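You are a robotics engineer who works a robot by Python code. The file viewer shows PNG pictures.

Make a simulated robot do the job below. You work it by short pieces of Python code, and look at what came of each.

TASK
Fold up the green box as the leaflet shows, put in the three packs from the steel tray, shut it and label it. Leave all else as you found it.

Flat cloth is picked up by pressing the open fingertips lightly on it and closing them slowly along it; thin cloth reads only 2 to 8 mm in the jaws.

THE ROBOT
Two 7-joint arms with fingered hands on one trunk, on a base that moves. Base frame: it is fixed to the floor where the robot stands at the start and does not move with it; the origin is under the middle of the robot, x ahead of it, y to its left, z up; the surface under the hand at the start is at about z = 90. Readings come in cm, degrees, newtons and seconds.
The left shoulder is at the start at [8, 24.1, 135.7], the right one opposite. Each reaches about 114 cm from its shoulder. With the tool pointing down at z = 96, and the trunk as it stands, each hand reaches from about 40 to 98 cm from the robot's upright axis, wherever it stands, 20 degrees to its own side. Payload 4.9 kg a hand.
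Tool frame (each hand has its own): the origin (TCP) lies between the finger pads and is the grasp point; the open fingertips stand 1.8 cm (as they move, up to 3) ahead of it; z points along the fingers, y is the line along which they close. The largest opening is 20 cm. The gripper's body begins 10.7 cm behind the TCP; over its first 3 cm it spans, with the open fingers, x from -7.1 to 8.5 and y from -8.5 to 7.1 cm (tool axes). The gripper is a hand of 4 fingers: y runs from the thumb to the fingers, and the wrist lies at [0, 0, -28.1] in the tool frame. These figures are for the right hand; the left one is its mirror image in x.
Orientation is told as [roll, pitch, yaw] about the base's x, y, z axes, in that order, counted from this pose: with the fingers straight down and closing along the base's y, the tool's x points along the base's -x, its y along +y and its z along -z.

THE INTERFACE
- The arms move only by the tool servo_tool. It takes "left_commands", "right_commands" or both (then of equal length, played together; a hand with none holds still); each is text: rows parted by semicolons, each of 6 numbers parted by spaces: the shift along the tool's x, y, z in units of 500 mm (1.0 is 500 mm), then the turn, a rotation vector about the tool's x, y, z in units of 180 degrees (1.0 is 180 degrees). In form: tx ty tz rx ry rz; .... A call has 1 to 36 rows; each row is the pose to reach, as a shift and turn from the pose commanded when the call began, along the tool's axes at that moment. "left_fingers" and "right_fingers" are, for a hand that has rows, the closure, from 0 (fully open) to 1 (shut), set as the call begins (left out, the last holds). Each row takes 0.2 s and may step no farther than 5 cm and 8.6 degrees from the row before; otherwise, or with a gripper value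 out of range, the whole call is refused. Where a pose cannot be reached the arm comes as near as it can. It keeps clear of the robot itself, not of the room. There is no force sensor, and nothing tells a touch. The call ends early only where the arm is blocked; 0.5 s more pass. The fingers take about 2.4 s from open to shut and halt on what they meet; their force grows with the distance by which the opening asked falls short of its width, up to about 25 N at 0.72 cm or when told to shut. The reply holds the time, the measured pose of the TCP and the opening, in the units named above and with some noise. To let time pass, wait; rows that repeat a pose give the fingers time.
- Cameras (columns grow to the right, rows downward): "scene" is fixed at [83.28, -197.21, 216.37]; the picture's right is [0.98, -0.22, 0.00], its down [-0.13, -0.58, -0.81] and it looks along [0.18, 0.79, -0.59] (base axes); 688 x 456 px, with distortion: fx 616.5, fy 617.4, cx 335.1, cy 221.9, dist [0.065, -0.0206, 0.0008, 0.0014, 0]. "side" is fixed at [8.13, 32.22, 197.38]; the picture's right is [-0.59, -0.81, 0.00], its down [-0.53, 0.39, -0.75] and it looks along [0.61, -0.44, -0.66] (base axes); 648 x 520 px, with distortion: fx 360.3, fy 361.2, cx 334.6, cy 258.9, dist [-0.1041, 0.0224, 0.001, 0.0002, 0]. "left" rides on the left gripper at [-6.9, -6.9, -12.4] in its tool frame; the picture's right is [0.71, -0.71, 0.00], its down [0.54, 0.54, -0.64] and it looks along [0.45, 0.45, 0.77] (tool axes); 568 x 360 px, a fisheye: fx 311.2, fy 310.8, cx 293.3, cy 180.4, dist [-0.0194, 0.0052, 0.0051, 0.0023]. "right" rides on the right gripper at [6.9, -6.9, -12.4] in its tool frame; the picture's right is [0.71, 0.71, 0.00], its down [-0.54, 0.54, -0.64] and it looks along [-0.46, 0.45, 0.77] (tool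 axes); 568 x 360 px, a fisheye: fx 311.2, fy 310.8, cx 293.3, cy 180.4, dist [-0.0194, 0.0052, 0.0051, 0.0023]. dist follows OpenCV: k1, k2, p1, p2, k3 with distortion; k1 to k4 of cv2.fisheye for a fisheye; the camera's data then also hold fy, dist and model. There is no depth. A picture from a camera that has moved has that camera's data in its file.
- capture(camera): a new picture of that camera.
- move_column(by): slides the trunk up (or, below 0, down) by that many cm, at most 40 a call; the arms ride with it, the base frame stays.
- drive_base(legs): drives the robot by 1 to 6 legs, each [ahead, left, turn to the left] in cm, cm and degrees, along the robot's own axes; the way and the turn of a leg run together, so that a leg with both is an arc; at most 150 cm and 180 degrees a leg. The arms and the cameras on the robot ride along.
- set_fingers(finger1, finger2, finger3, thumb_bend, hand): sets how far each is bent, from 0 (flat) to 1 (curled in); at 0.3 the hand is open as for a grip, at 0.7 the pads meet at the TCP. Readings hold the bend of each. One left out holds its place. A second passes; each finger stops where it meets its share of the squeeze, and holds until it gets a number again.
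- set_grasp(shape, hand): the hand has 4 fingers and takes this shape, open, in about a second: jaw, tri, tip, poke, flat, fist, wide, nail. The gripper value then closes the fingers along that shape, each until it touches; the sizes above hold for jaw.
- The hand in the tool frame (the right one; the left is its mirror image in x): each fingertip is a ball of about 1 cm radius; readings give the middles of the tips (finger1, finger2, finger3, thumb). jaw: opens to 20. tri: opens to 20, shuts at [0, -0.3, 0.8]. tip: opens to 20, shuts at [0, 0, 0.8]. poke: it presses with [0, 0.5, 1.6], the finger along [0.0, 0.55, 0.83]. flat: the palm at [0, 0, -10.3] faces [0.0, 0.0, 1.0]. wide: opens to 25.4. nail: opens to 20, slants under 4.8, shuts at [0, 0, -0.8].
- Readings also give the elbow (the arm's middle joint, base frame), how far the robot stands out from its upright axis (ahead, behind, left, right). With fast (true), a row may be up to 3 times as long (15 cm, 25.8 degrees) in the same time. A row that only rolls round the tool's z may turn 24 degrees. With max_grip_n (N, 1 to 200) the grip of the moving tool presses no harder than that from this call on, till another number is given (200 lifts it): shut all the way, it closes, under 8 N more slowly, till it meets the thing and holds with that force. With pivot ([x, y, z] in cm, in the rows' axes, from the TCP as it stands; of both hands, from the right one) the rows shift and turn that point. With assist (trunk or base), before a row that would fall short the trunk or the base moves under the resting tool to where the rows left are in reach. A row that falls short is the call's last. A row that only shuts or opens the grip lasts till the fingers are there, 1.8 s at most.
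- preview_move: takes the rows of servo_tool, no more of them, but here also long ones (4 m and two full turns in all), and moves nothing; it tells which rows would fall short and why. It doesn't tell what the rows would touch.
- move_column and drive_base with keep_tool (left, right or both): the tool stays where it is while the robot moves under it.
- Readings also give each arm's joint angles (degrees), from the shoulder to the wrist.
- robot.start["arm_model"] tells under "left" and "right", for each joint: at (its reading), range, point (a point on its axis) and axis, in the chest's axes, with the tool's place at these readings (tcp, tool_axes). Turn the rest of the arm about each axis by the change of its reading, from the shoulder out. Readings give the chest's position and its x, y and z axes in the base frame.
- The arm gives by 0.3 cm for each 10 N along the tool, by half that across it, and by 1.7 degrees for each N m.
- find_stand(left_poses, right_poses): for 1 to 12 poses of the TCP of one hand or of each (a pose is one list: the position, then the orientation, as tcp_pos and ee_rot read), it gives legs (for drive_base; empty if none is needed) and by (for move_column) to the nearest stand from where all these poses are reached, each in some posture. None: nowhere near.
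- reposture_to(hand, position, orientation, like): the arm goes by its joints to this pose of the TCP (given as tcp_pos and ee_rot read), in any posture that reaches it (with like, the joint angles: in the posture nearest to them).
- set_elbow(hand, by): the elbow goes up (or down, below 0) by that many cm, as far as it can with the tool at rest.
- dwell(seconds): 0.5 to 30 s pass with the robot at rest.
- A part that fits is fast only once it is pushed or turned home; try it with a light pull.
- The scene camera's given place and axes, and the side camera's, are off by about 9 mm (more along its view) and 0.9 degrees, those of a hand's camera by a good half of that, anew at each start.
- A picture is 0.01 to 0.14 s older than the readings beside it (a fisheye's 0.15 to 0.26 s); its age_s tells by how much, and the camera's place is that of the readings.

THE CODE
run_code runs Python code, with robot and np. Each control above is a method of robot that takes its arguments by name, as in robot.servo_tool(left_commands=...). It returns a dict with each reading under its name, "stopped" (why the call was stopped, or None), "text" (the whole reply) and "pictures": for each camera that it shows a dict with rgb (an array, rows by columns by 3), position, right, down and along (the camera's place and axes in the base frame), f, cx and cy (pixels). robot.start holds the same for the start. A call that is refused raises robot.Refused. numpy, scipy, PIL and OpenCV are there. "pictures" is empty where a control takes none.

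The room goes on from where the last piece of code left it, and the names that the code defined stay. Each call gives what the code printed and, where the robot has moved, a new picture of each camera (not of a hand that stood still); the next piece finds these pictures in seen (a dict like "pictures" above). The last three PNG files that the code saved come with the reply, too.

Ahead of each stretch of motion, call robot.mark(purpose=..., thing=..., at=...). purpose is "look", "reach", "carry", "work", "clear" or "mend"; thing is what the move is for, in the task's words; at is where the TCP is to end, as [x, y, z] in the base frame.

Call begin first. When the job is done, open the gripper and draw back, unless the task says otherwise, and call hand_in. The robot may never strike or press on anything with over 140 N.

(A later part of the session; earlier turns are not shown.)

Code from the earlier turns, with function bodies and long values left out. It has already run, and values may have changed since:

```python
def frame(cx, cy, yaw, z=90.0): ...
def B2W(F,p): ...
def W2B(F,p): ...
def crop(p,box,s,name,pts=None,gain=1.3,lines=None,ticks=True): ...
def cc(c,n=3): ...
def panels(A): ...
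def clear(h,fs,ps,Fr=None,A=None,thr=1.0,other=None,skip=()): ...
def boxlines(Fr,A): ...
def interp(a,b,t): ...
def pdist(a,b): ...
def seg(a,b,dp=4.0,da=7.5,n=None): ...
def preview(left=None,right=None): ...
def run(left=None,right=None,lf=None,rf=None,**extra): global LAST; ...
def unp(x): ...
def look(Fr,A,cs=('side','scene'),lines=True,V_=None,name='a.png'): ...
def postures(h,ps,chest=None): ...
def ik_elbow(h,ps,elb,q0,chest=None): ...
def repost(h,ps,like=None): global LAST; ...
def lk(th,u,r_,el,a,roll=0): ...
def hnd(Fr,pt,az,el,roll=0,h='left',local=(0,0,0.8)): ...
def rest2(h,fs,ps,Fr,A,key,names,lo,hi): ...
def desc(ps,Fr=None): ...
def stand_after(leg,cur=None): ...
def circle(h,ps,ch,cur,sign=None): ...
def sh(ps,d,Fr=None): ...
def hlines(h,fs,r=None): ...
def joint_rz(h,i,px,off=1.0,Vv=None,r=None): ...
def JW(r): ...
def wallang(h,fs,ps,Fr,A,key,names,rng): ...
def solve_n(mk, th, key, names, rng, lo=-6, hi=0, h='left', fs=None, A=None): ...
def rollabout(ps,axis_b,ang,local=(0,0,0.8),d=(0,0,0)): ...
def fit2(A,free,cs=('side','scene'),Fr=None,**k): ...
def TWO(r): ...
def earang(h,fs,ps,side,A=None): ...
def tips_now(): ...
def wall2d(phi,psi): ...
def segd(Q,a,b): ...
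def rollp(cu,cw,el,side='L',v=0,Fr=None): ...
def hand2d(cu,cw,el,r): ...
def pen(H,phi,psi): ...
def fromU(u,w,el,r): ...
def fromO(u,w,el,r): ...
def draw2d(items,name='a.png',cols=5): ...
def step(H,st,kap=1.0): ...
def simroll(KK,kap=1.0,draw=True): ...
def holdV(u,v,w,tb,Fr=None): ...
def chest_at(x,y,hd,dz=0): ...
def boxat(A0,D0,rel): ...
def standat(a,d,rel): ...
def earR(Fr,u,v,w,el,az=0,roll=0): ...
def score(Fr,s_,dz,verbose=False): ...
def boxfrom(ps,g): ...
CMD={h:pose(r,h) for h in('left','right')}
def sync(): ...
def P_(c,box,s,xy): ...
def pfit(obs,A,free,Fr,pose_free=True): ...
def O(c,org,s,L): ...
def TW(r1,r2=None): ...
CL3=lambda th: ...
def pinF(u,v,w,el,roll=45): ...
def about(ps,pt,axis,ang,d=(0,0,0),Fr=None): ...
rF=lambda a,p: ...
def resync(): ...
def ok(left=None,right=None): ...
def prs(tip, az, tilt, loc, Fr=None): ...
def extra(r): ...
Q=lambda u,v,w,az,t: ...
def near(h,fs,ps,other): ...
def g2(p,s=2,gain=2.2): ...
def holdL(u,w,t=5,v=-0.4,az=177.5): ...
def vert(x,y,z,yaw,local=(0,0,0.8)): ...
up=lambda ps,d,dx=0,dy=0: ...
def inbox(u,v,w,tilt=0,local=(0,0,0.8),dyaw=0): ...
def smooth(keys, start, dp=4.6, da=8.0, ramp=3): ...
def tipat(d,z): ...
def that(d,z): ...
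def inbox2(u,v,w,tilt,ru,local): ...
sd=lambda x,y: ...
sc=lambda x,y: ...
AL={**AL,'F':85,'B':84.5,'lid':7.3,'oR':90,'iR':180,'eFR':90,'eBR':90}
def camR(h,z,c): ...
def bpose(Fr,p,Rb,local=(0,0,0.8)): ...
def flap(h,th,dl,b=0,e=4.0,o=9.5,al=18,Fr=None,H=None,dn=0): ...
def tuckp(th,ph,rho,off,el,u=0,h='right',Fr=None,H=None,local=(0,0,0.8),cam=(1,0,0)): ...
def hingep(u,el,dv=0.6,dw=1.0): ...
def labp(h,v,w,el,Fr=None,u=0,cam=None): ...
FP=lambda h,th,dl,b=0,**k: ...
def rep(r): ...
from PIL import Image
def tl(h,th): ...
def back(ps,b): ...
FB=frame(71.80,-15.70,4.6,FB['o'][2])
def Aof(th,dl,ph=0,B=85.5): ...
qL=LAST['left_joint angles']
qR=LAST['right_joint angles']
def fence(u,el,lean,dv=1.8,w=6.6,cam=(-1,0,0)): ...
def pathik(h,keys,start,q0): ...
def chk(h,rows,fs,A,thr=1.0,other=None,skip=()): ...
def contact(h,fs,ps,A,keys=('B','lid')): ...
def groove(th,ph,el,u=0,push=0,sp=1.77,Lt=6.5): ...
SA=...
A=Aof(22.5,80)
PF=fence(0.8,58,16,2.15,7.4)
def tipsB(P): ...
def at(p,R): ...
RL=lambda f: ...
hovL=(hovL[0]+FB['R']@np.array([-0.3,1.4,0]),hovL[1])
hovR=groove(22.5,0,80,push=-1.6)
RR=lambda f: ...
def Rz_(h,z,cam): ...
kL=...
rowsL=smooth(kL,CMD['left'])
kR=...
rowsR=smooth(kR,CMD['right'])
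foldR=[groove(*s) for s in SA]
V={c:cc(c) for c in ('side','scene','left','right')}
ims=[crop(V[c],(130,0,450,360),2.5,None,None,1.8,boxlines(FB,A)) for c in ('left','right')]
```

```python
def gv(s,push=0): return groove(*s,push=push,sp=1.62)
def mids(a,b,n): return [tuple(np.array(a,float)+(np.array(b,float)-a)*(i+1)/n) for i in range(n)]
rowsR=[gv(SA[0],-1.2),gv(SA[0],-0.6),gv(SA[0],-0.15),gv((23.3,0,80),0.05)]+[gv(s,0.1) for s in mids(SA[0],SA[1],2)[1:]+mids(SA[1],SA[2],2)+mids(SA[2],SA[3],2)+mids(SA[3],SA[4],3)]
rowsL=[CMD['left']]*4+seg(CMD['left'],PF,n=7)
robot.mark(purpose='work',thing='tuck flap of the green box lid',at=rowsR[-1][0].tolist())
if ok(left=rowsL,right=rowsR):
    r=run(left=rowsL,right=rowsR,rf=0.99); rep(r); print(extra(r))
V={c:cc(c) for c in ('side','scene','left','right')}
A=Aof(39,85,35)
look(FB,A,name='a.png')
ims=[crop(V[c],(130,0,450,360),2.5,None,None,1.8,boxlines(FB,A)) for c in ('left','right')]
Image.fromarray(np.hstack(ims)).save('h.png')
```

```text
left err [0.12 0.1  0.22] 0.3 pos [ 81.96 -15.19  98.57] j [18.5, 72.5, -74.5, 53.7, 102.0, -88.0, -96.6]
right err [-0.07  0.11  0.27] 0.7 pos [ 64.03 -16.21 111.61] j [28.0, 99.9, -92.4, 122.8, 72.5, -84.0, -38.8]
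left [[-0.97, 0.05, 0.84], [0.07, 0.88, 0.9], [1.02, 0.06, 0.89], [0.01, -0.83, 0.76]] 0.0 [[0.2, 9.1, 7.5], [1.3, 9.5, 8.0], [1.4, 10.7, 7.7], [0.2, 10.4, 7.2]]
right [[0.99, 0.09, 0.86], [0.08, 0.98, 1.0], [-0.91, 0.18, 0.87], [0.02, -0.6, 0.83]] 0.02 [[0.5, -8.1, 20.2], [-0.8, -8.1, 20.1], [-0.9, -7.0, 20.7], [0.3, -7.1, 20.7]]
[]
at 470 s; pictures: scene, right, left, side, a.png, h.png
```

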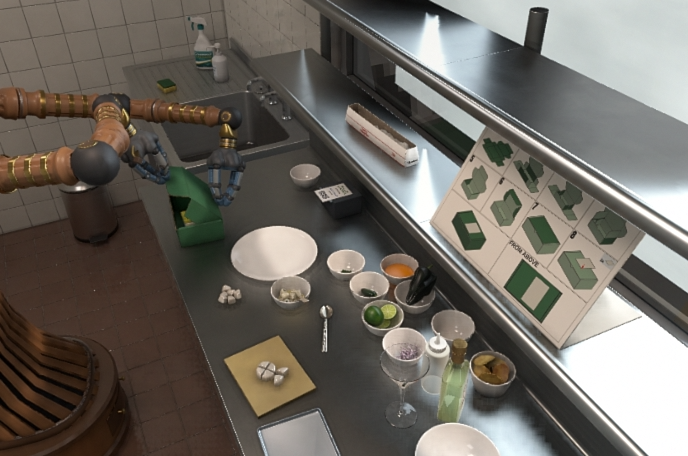

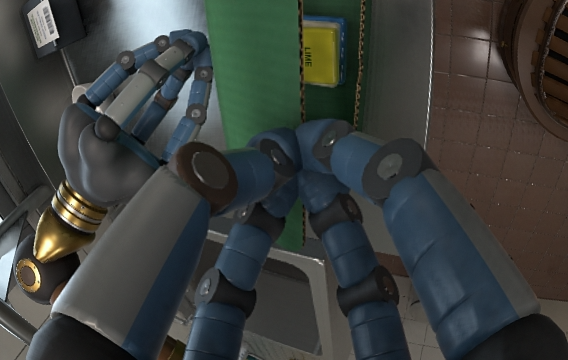

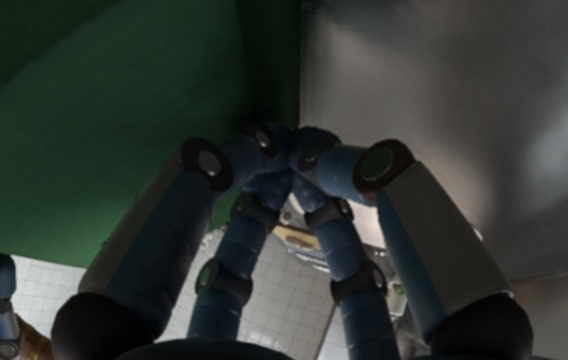

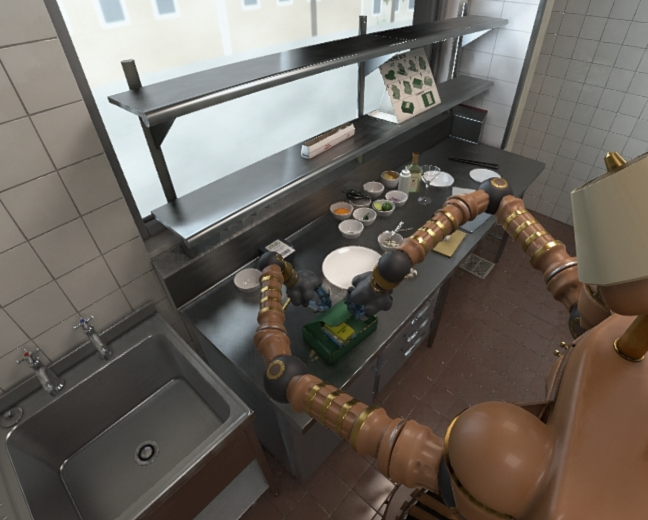

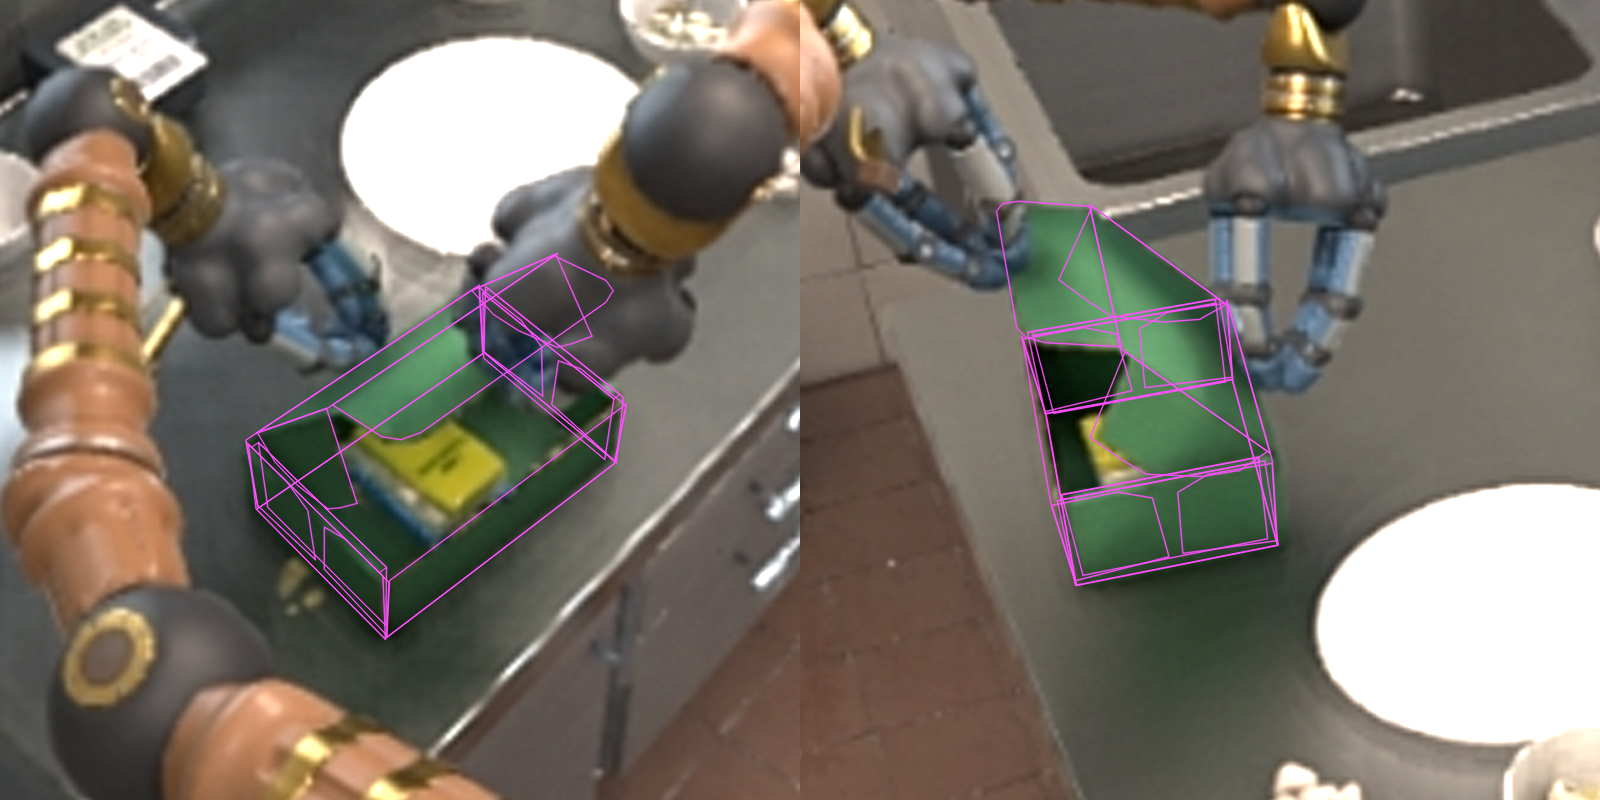

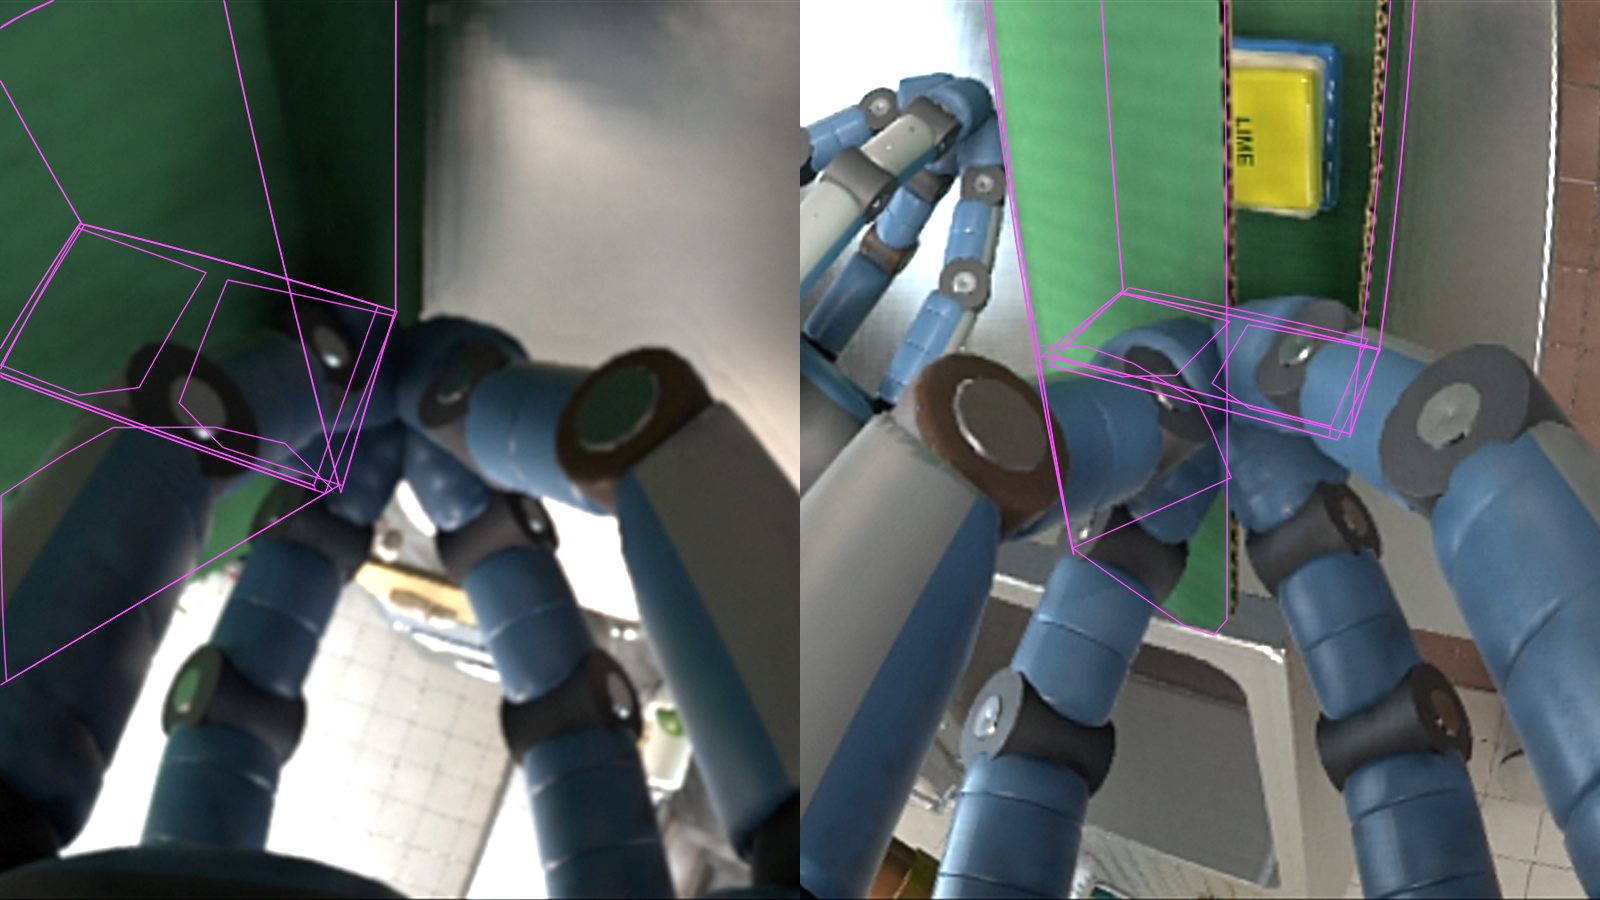

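```python
F1,A1=fit2(Aof(38,85,32),['lid','B','tk','F'],cs=('side','scene'),Fr=frame(72.3,-15.7,4.6,FB['o'][2]),names=['F','oL','oR','sL','sR','lid','tk','B'],rngs=(3,2,2))
print(W2B(FB,F1['o']),F1['yaw'],'theta',A1['B']+A1['lid']-90, W2B(FB,B2W(F1,panels(A1)['lid'][0])),W2B(FB,B2W(F1,panels(A1)['lid'][1])))
ims=[]
for c,box in (('side',(290,280,390,380)),('scene',(150,160,250,260))):
    ims.append(crop(V[c],box,8,None,None,2.0,boxlines(F1,A1)))
Image.fromarray(np.hstack(ims)).save('a.png')
ims=[crop(V[c],(130,0,450,360),2.5,None,None,g,boxlines(F1,A1)) for c,g in (('left',3),('right',1.6))]
Image.fromarray(np.hstack(ims)).save('h.png')
```

```text
fit [114, 164] med 0.40 [ 72.09 -15.48   6.56] {'lid': np.float64(41.7), 'B': np.float64(87.4), 'tk': np.float64(36.0), 'F': np.float64(86.9)}
[-0.2   0.31  0.  ] 6.56035780152003 theta 39.094048442567555 [-10.55   7.4    7.29] [9.64 8.09 7.29]
at 470 s; pictures: a.png, h.png
```

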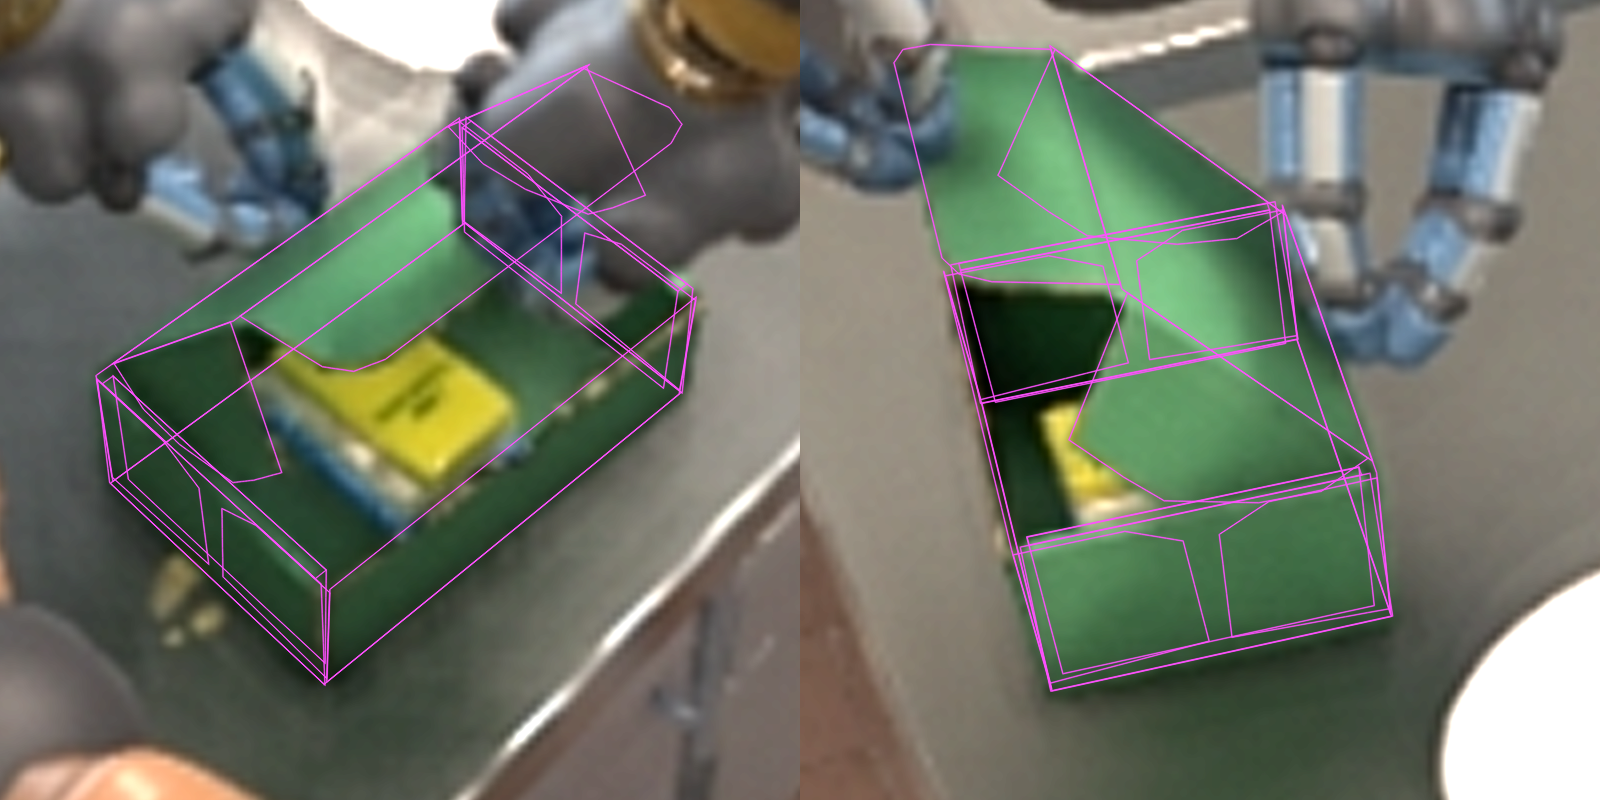

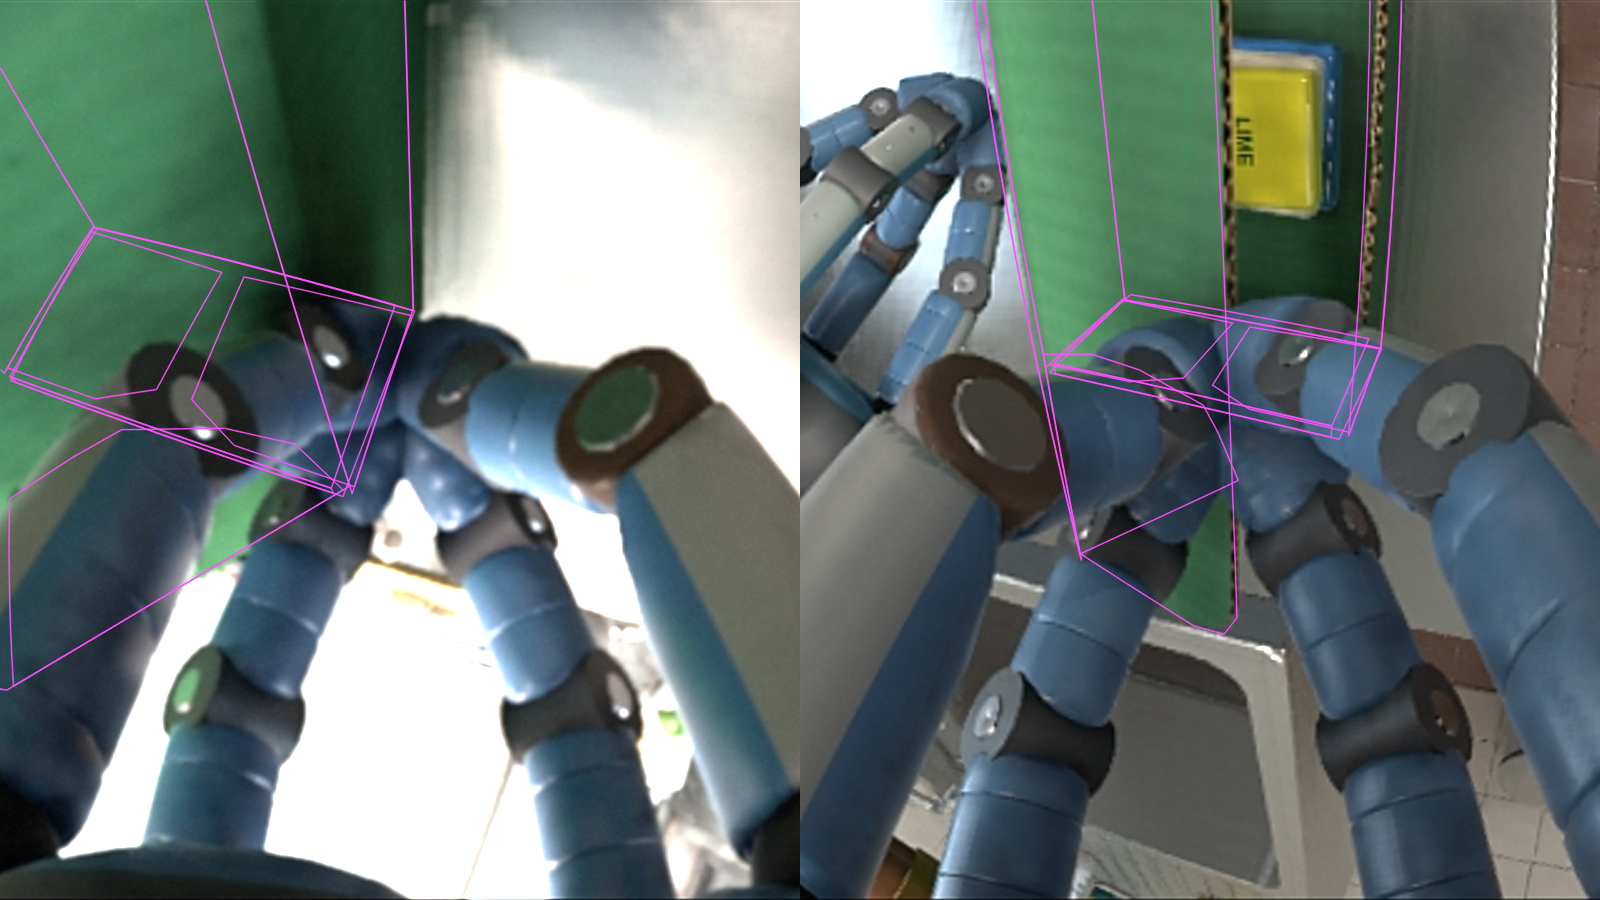

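```python
FB=frame(*B2W(FB,[0,0.55,0])[:2],4.8,FB['o'][2]); HG=np.array([0,7.35,7.3]); AL['B']=88
def Aof(th,dl,ph=0,B=88): return {**AL,'B':B,'lid':th+90-B,'dL':dl,'dR':dl,'tk':ph}
def gv(s,push=0): return groove(*s,push=push,sp=1.3)
print(tipsB(CMD['right']),tipsB(gv((40,31,66))))
S2=[(40,33,66),(41.5,46,58),(42.5,60,50),(43,75,43),(43,90,39),(43,103,37),(43,114,36)]
ss=mids(S2[0],S2[1],3)+mids(S2[1],S2[2],2)+mids(S2[2],S2[3],3)
ss2=mids(S2[3],S2[4],2)+mids(S2[4],S2[5],2)+mids(S2[5],S2[6],3)
rowsR=[gv(s,0.1) for s in ss]; rows2=[gv(s,0.1) for s in ss2]
print([clear('right',[JW(1)]*4,gv(s),FB,Aof(s[0],87,s[1]),skip=('tk',),thr=1.5) for s in ss2])
if ok(right=rowsR+rows2):
    r=run(right=rowsR); rep(r); print(extra(r))
V={c:cc(c) for c in ('side','scene','left','right')}
A=Aof(43,87,75)
look(FB,A,name='a.png')
ims=[crop(V[c],(130,0,450,360),2.5,None,None,1.8,boxlines(FB,A)) for c in ('left','right')]
Image.fromarray(np.hstack(ims)).save('h.png')
```

```text
[-0.03 -7.95 20.31] [-0.   -7.92 20.72]
[{}, {}, {}, {}, {}, {}, {}]
right err [-0.04  0.23  0.19] 0.8 pos [ 63.47 -16.17 105.94] j [23.4, 96.6, -108.8, 133.9, 37.3, -90.7, -18.3]
left [[-0.95, -0.03, 0.88], [0.07, 0.88, 0.9], [1.02, 0.06, 0.89], [0.01, -0.83, 0.76]] 0.0 [[0.2, 8.6, 7.4], [1.4, 8.9, 8.0], [1.5, 10.1, 7.7], [0.2, 9.8, 7.2]]
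right [[1.05, 0.04, 1.01], [0.27, 1.08, 1.02], [-0.87, 0.22, 0.76], [-0.04, -0.59, 0.7]] 0.02 [[0.5, -8.7, 14.4], [-0.8, -8.8, 14.3], [-1.0, -8.0, 15.5], [0.2, -8.1, 15.5]]
[]
at 472 s; pictures: scene, right, side, a.png, h.png
```

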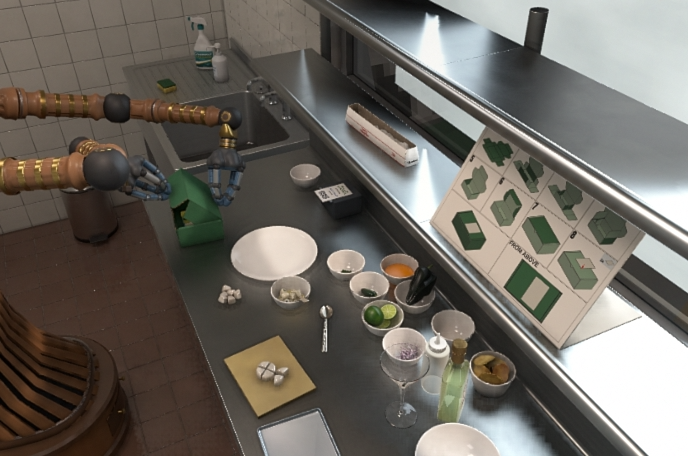

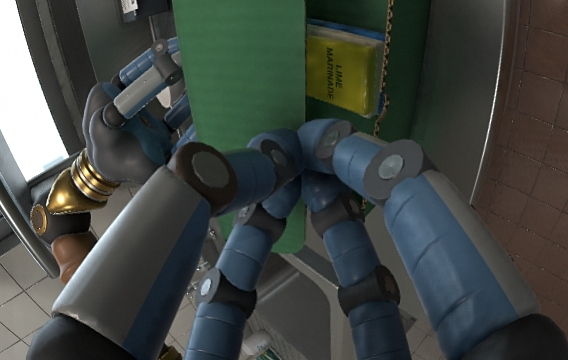

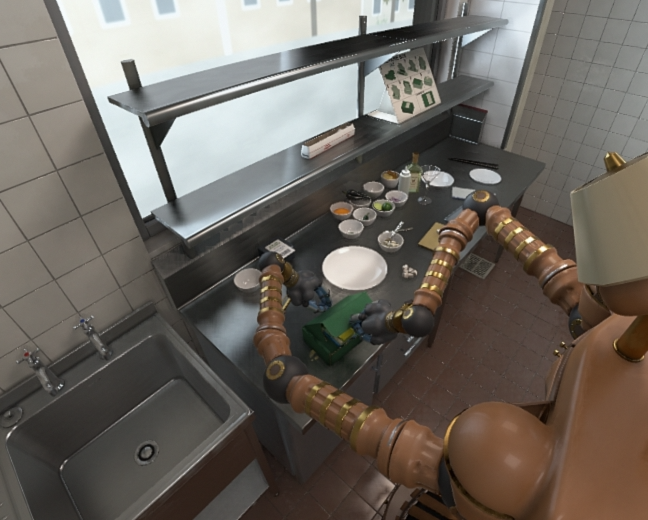

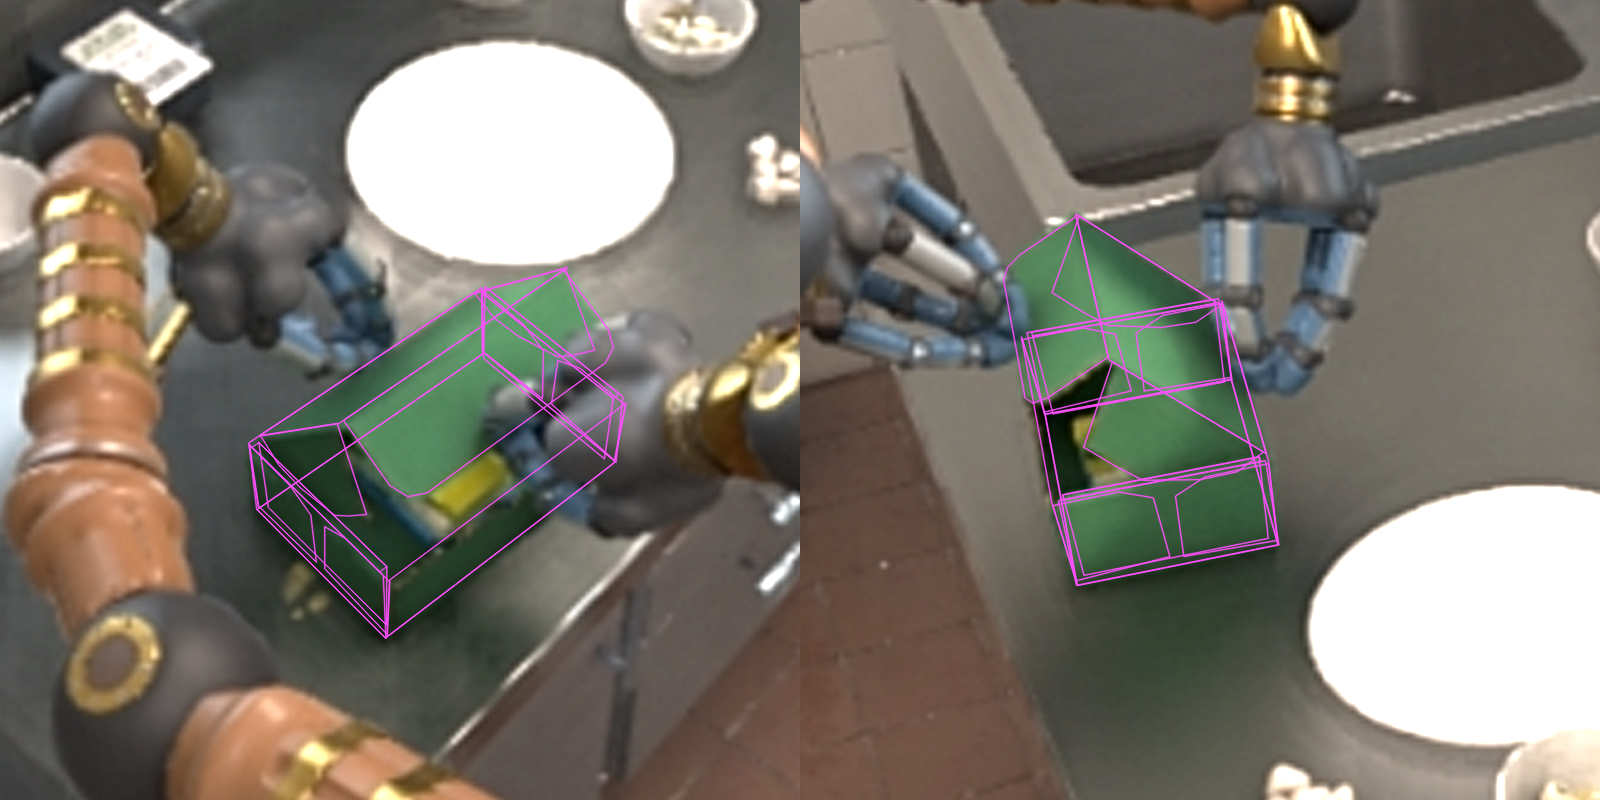

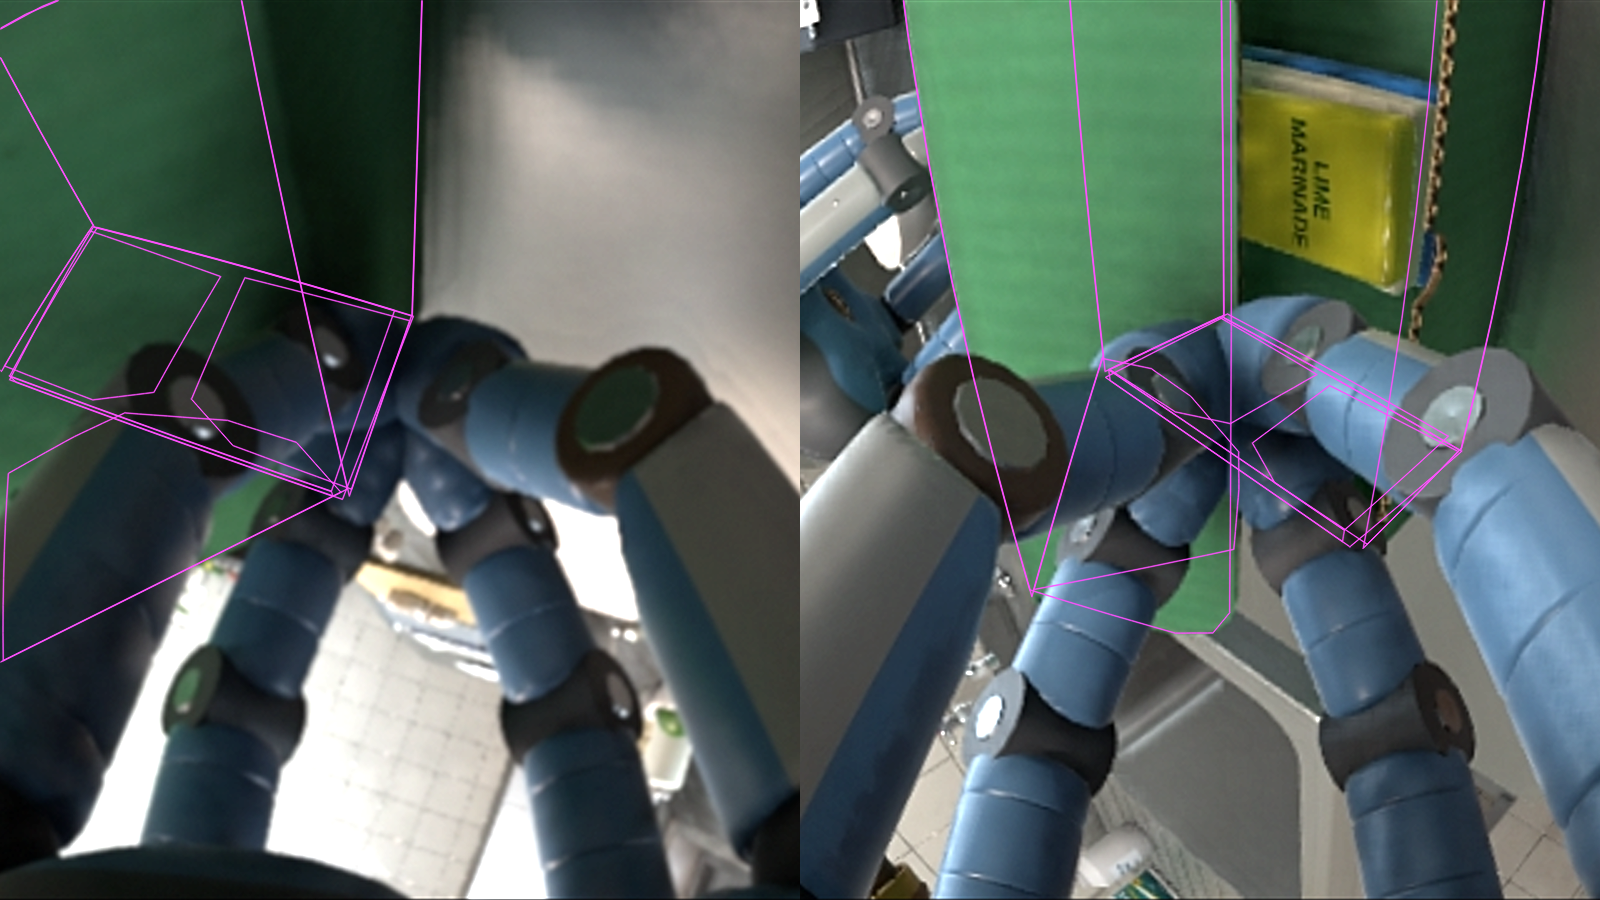

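```python
S2=[(43,75,43),(43,90,39),(43,105,36),(43,120,34)]
ss2=mids(S2[0],S2[1],3)+mids(S2[1],S2[2],2)+mids(S2[2],S2[3],3)
rows2=[gv(s,0.1) for s in ss2]
print([clear('right',[JW(1)]*4,gv(s),FB,Aof(s[0],87,s[1]),skip=('tk',),thr=1.5) for s in ss2])
if ok(right=rows2):
    r=run(right=rows2); rep(r); print(extra(r))
V={c:cc(c) for c in ('side','scene','left','right')}
A=Aof(43,87,120)
look(FB,A,name='a.png')
ims=[crop(V[c],(130,0,450,360),2.5,None,None,1.8,boxlines(FB,A)) for c in ('left','right')]
Image.fromarray(np.hstack(ims)).save('h.png')
```

```text
[{}, {}, {}, {}, {}, {}, {}, {}]
right err [-0.   -0.04  0.07] 0.3 pos [ 66.86 -16.16 102.99] j [20.6, 94.7, -116.9, 130.3, 24.1, -92.6, -14.7]
left [[-0.95, -0.03, 0.88], [0.07, 0.88, 0.9], [1.02, 0.06, 0.89], [0.01, -0.83, 0.76]] 0.0 [[0.3, 8.5, 7.5], [1.4, 8.8, 8.1], [1.5, 10.0, 7.8], [0.3, 9.7, 7.3]]
right [[1.06, 0.01, 0.95], [-0.03, 0.87, 0.94], [-0.91, 0.41, 0.81], [0.06, -0.41, 0.7]] 0.02 [[0.8, -5.1, 11.5], [-0.6, -5.1, 11.7], [-0.9, -4.6, 12.5], [0.4, -4.8, 12.5]]
[]
at 474 s; pictures: scene, right, side, a.png, h.png
```

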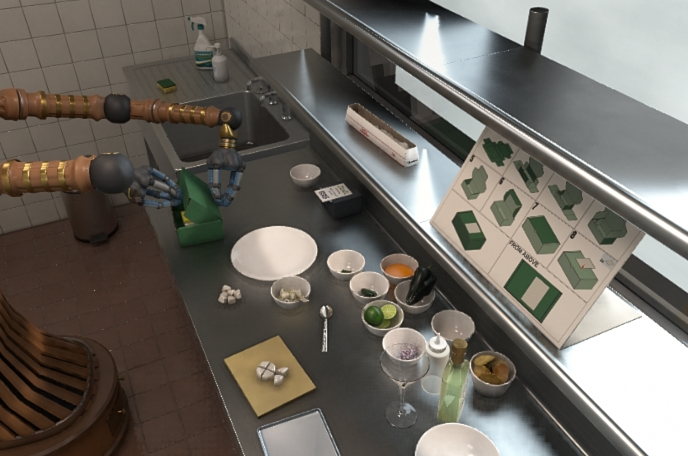

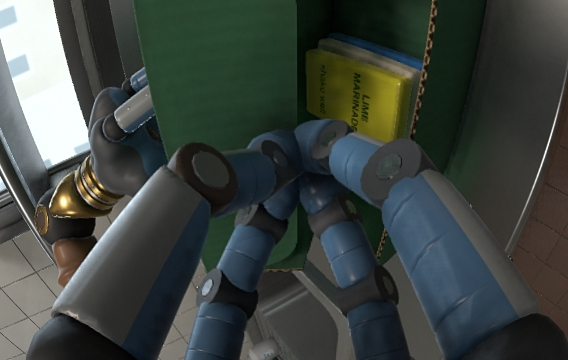

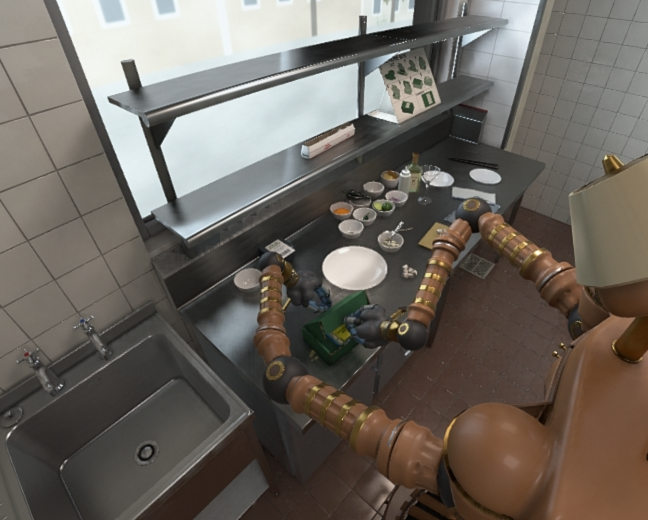

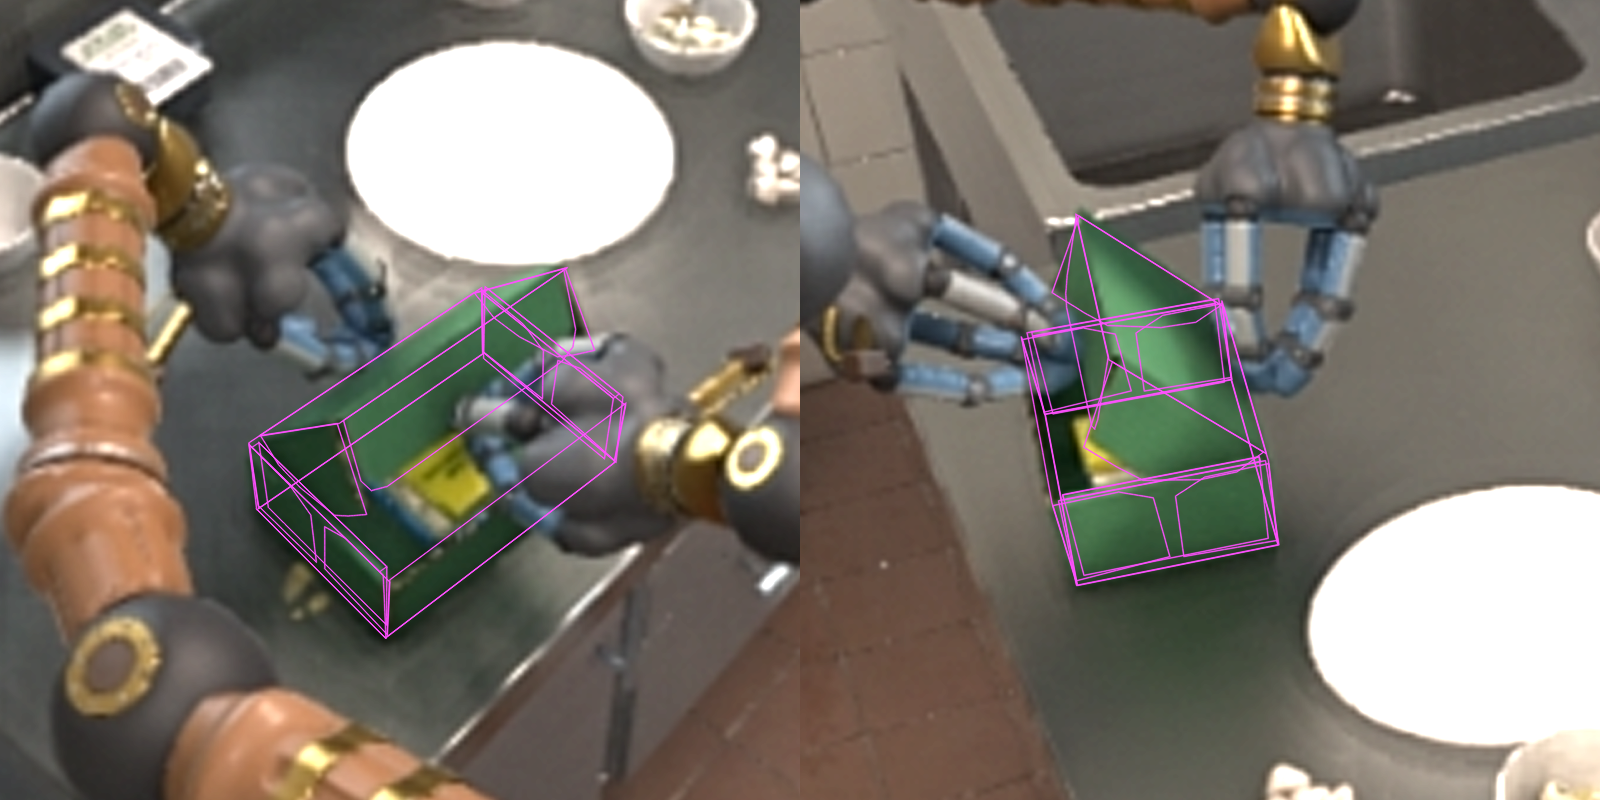

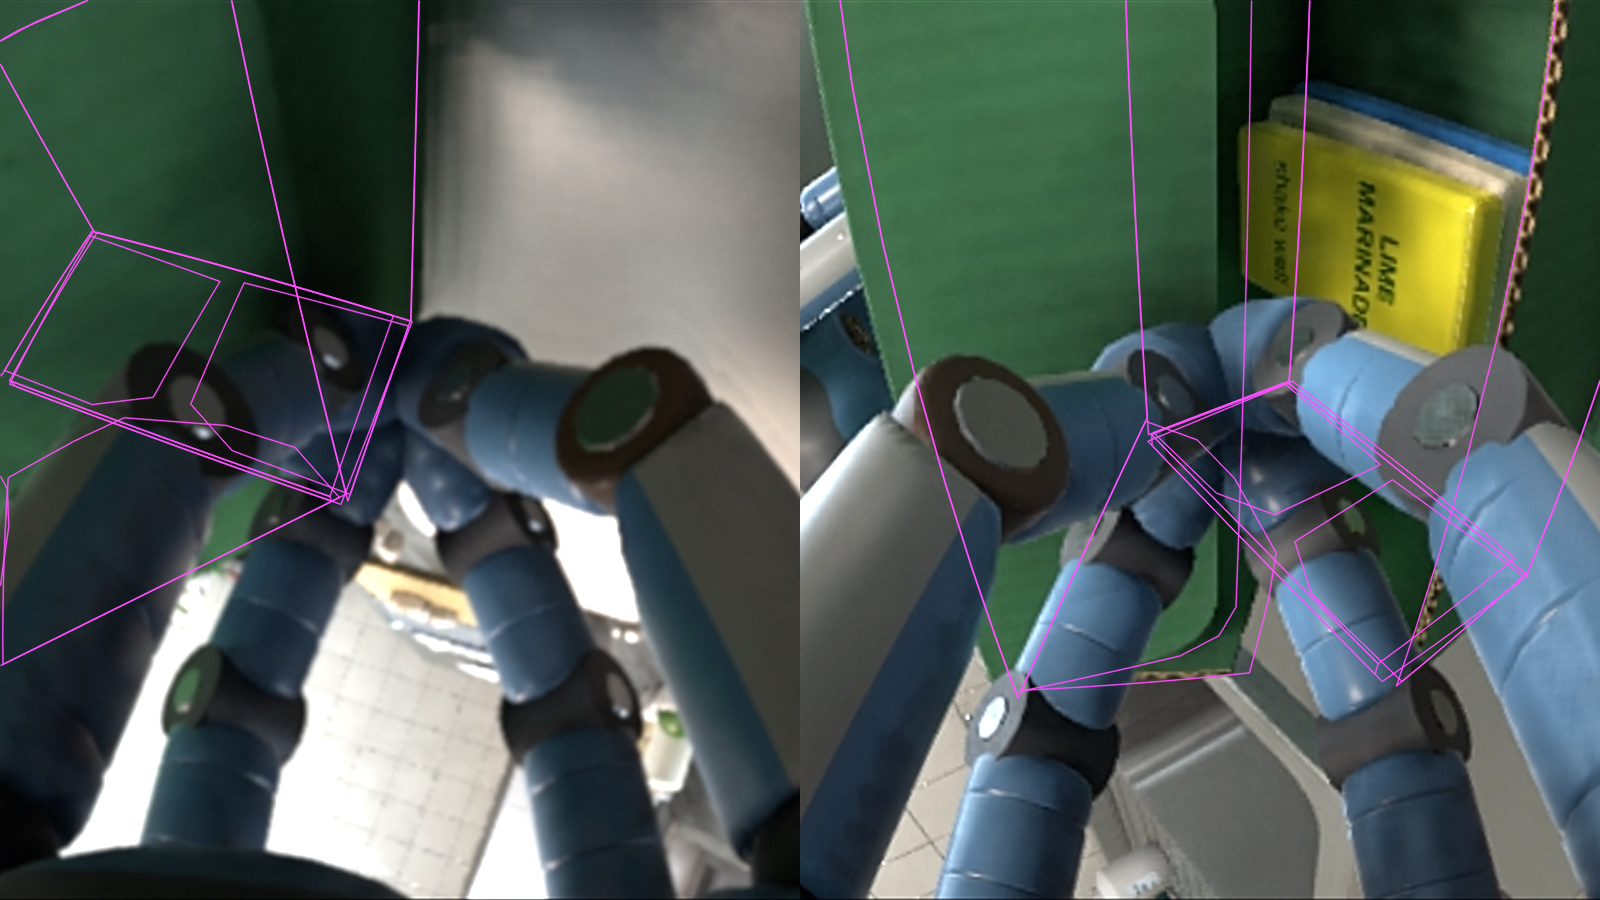

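```python
S3=[(43,120,34),(41,103,39),(38,87,47),(33,75,57),(27,66,67)]
ss=[mids(S3[0],S3[1],3)[0]]+mids(S3[0],S3[1],3)[2:]+mids(S3[1],S3[2],2)+mids(S3[2],S3[3],2)+mids(S3[3],S3[4],2)
rowsR=[gv(s) for s in ss]
hov=at([0,-2.6,23.2],Rz_('right',[0,np.cos(np.radians(78)),-np.sin(np.radians(78))],[1,0,0]))
rowsR+=[at(tipsB(rowsR[-1])+[0,0.3,1.6],interp(rowsR[-1],hov,0.45)[1]),at([0,-3.4,22.6],interp(rowsR[-1],hov,0.85)[1]),hov]
print([np.round(tipsB(p)[1:],1).tolist() for p in rowsR])
print([np.round(pdist(a,b),1).tolist() for a,b in zip([CMD['right']]+rowsR[:-1],rowsR)])
robot.mark(purpose='clear',thing='tuck flap of the green box lid',at=hov[0].tolist())
if ok(right=rowsR):
    r=run(right=rowsR); rep(r); print(extra(r))
V={c:cc(c) for c in ('side','scene','left','right')}
A=Aof(27,82,70)
look(FB,A,name='a.png')
ims=[crop(V[c],(130,0,450,360),2.5,None,None,1.8,boxlines(FB,A)) for c in ('left','right')]
Image.fromarray(np.hstack(ims)).save('h.png')
```

```text
[[-5.3, 12.6], [-6.1, 13.5], [-6.5, 14.3], [-7.0, 15.3], [-6.9, 16.4], [-6.7, 17.7], [-6.2, 18.9], [-5.6, 20.1], [-5.3, 21.7], [-3.4, 22.6], [-2.6, 23.2]]
[[0.7, 1.7], [1.2, 3.3], [1.0, 4.0], [1.0, 4.0], [1.2, 5.0], [1.3, 5.0], [1.4, 5.0], [1.4, 5.0], [1.7, 4.9], [2.2, 4.4], [1.0, 1.6]]
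right err [-0.22  0.05  0.16] 0.2 pos [ 69.37 -15.84 114.44] j [25.8, 101.6, -89.9, 105.3, 89.2, -84.4, -56.2]
left [[-0.95, -0.03, 0.88], [0.07, 0.88, 0.9], [1.02, 0.06, 0.89], [0.01, -0.83, 0.76]] 0.0 [[0.1, 8.5, 7.3], [1.3, 8.7, 7.9], [1.4, 9.9, 7.5], [0.2, 9.7, 7.0]]
right [[0.98, -0.1, 0.88], [-0.03, 0.87, 0.94], [-0.91, 0.41, 0.81], [0.06, -0.41, 0.7]] 0.02 [[0.7, -3.4, 23.1], [-0.7, -3.4, 23.1], [-1.0, -2.5, 23.4], [0.3, -2.6, 23.5]]
[]
at 477 s; pictures: scene, right, side, a.png, h.png
```

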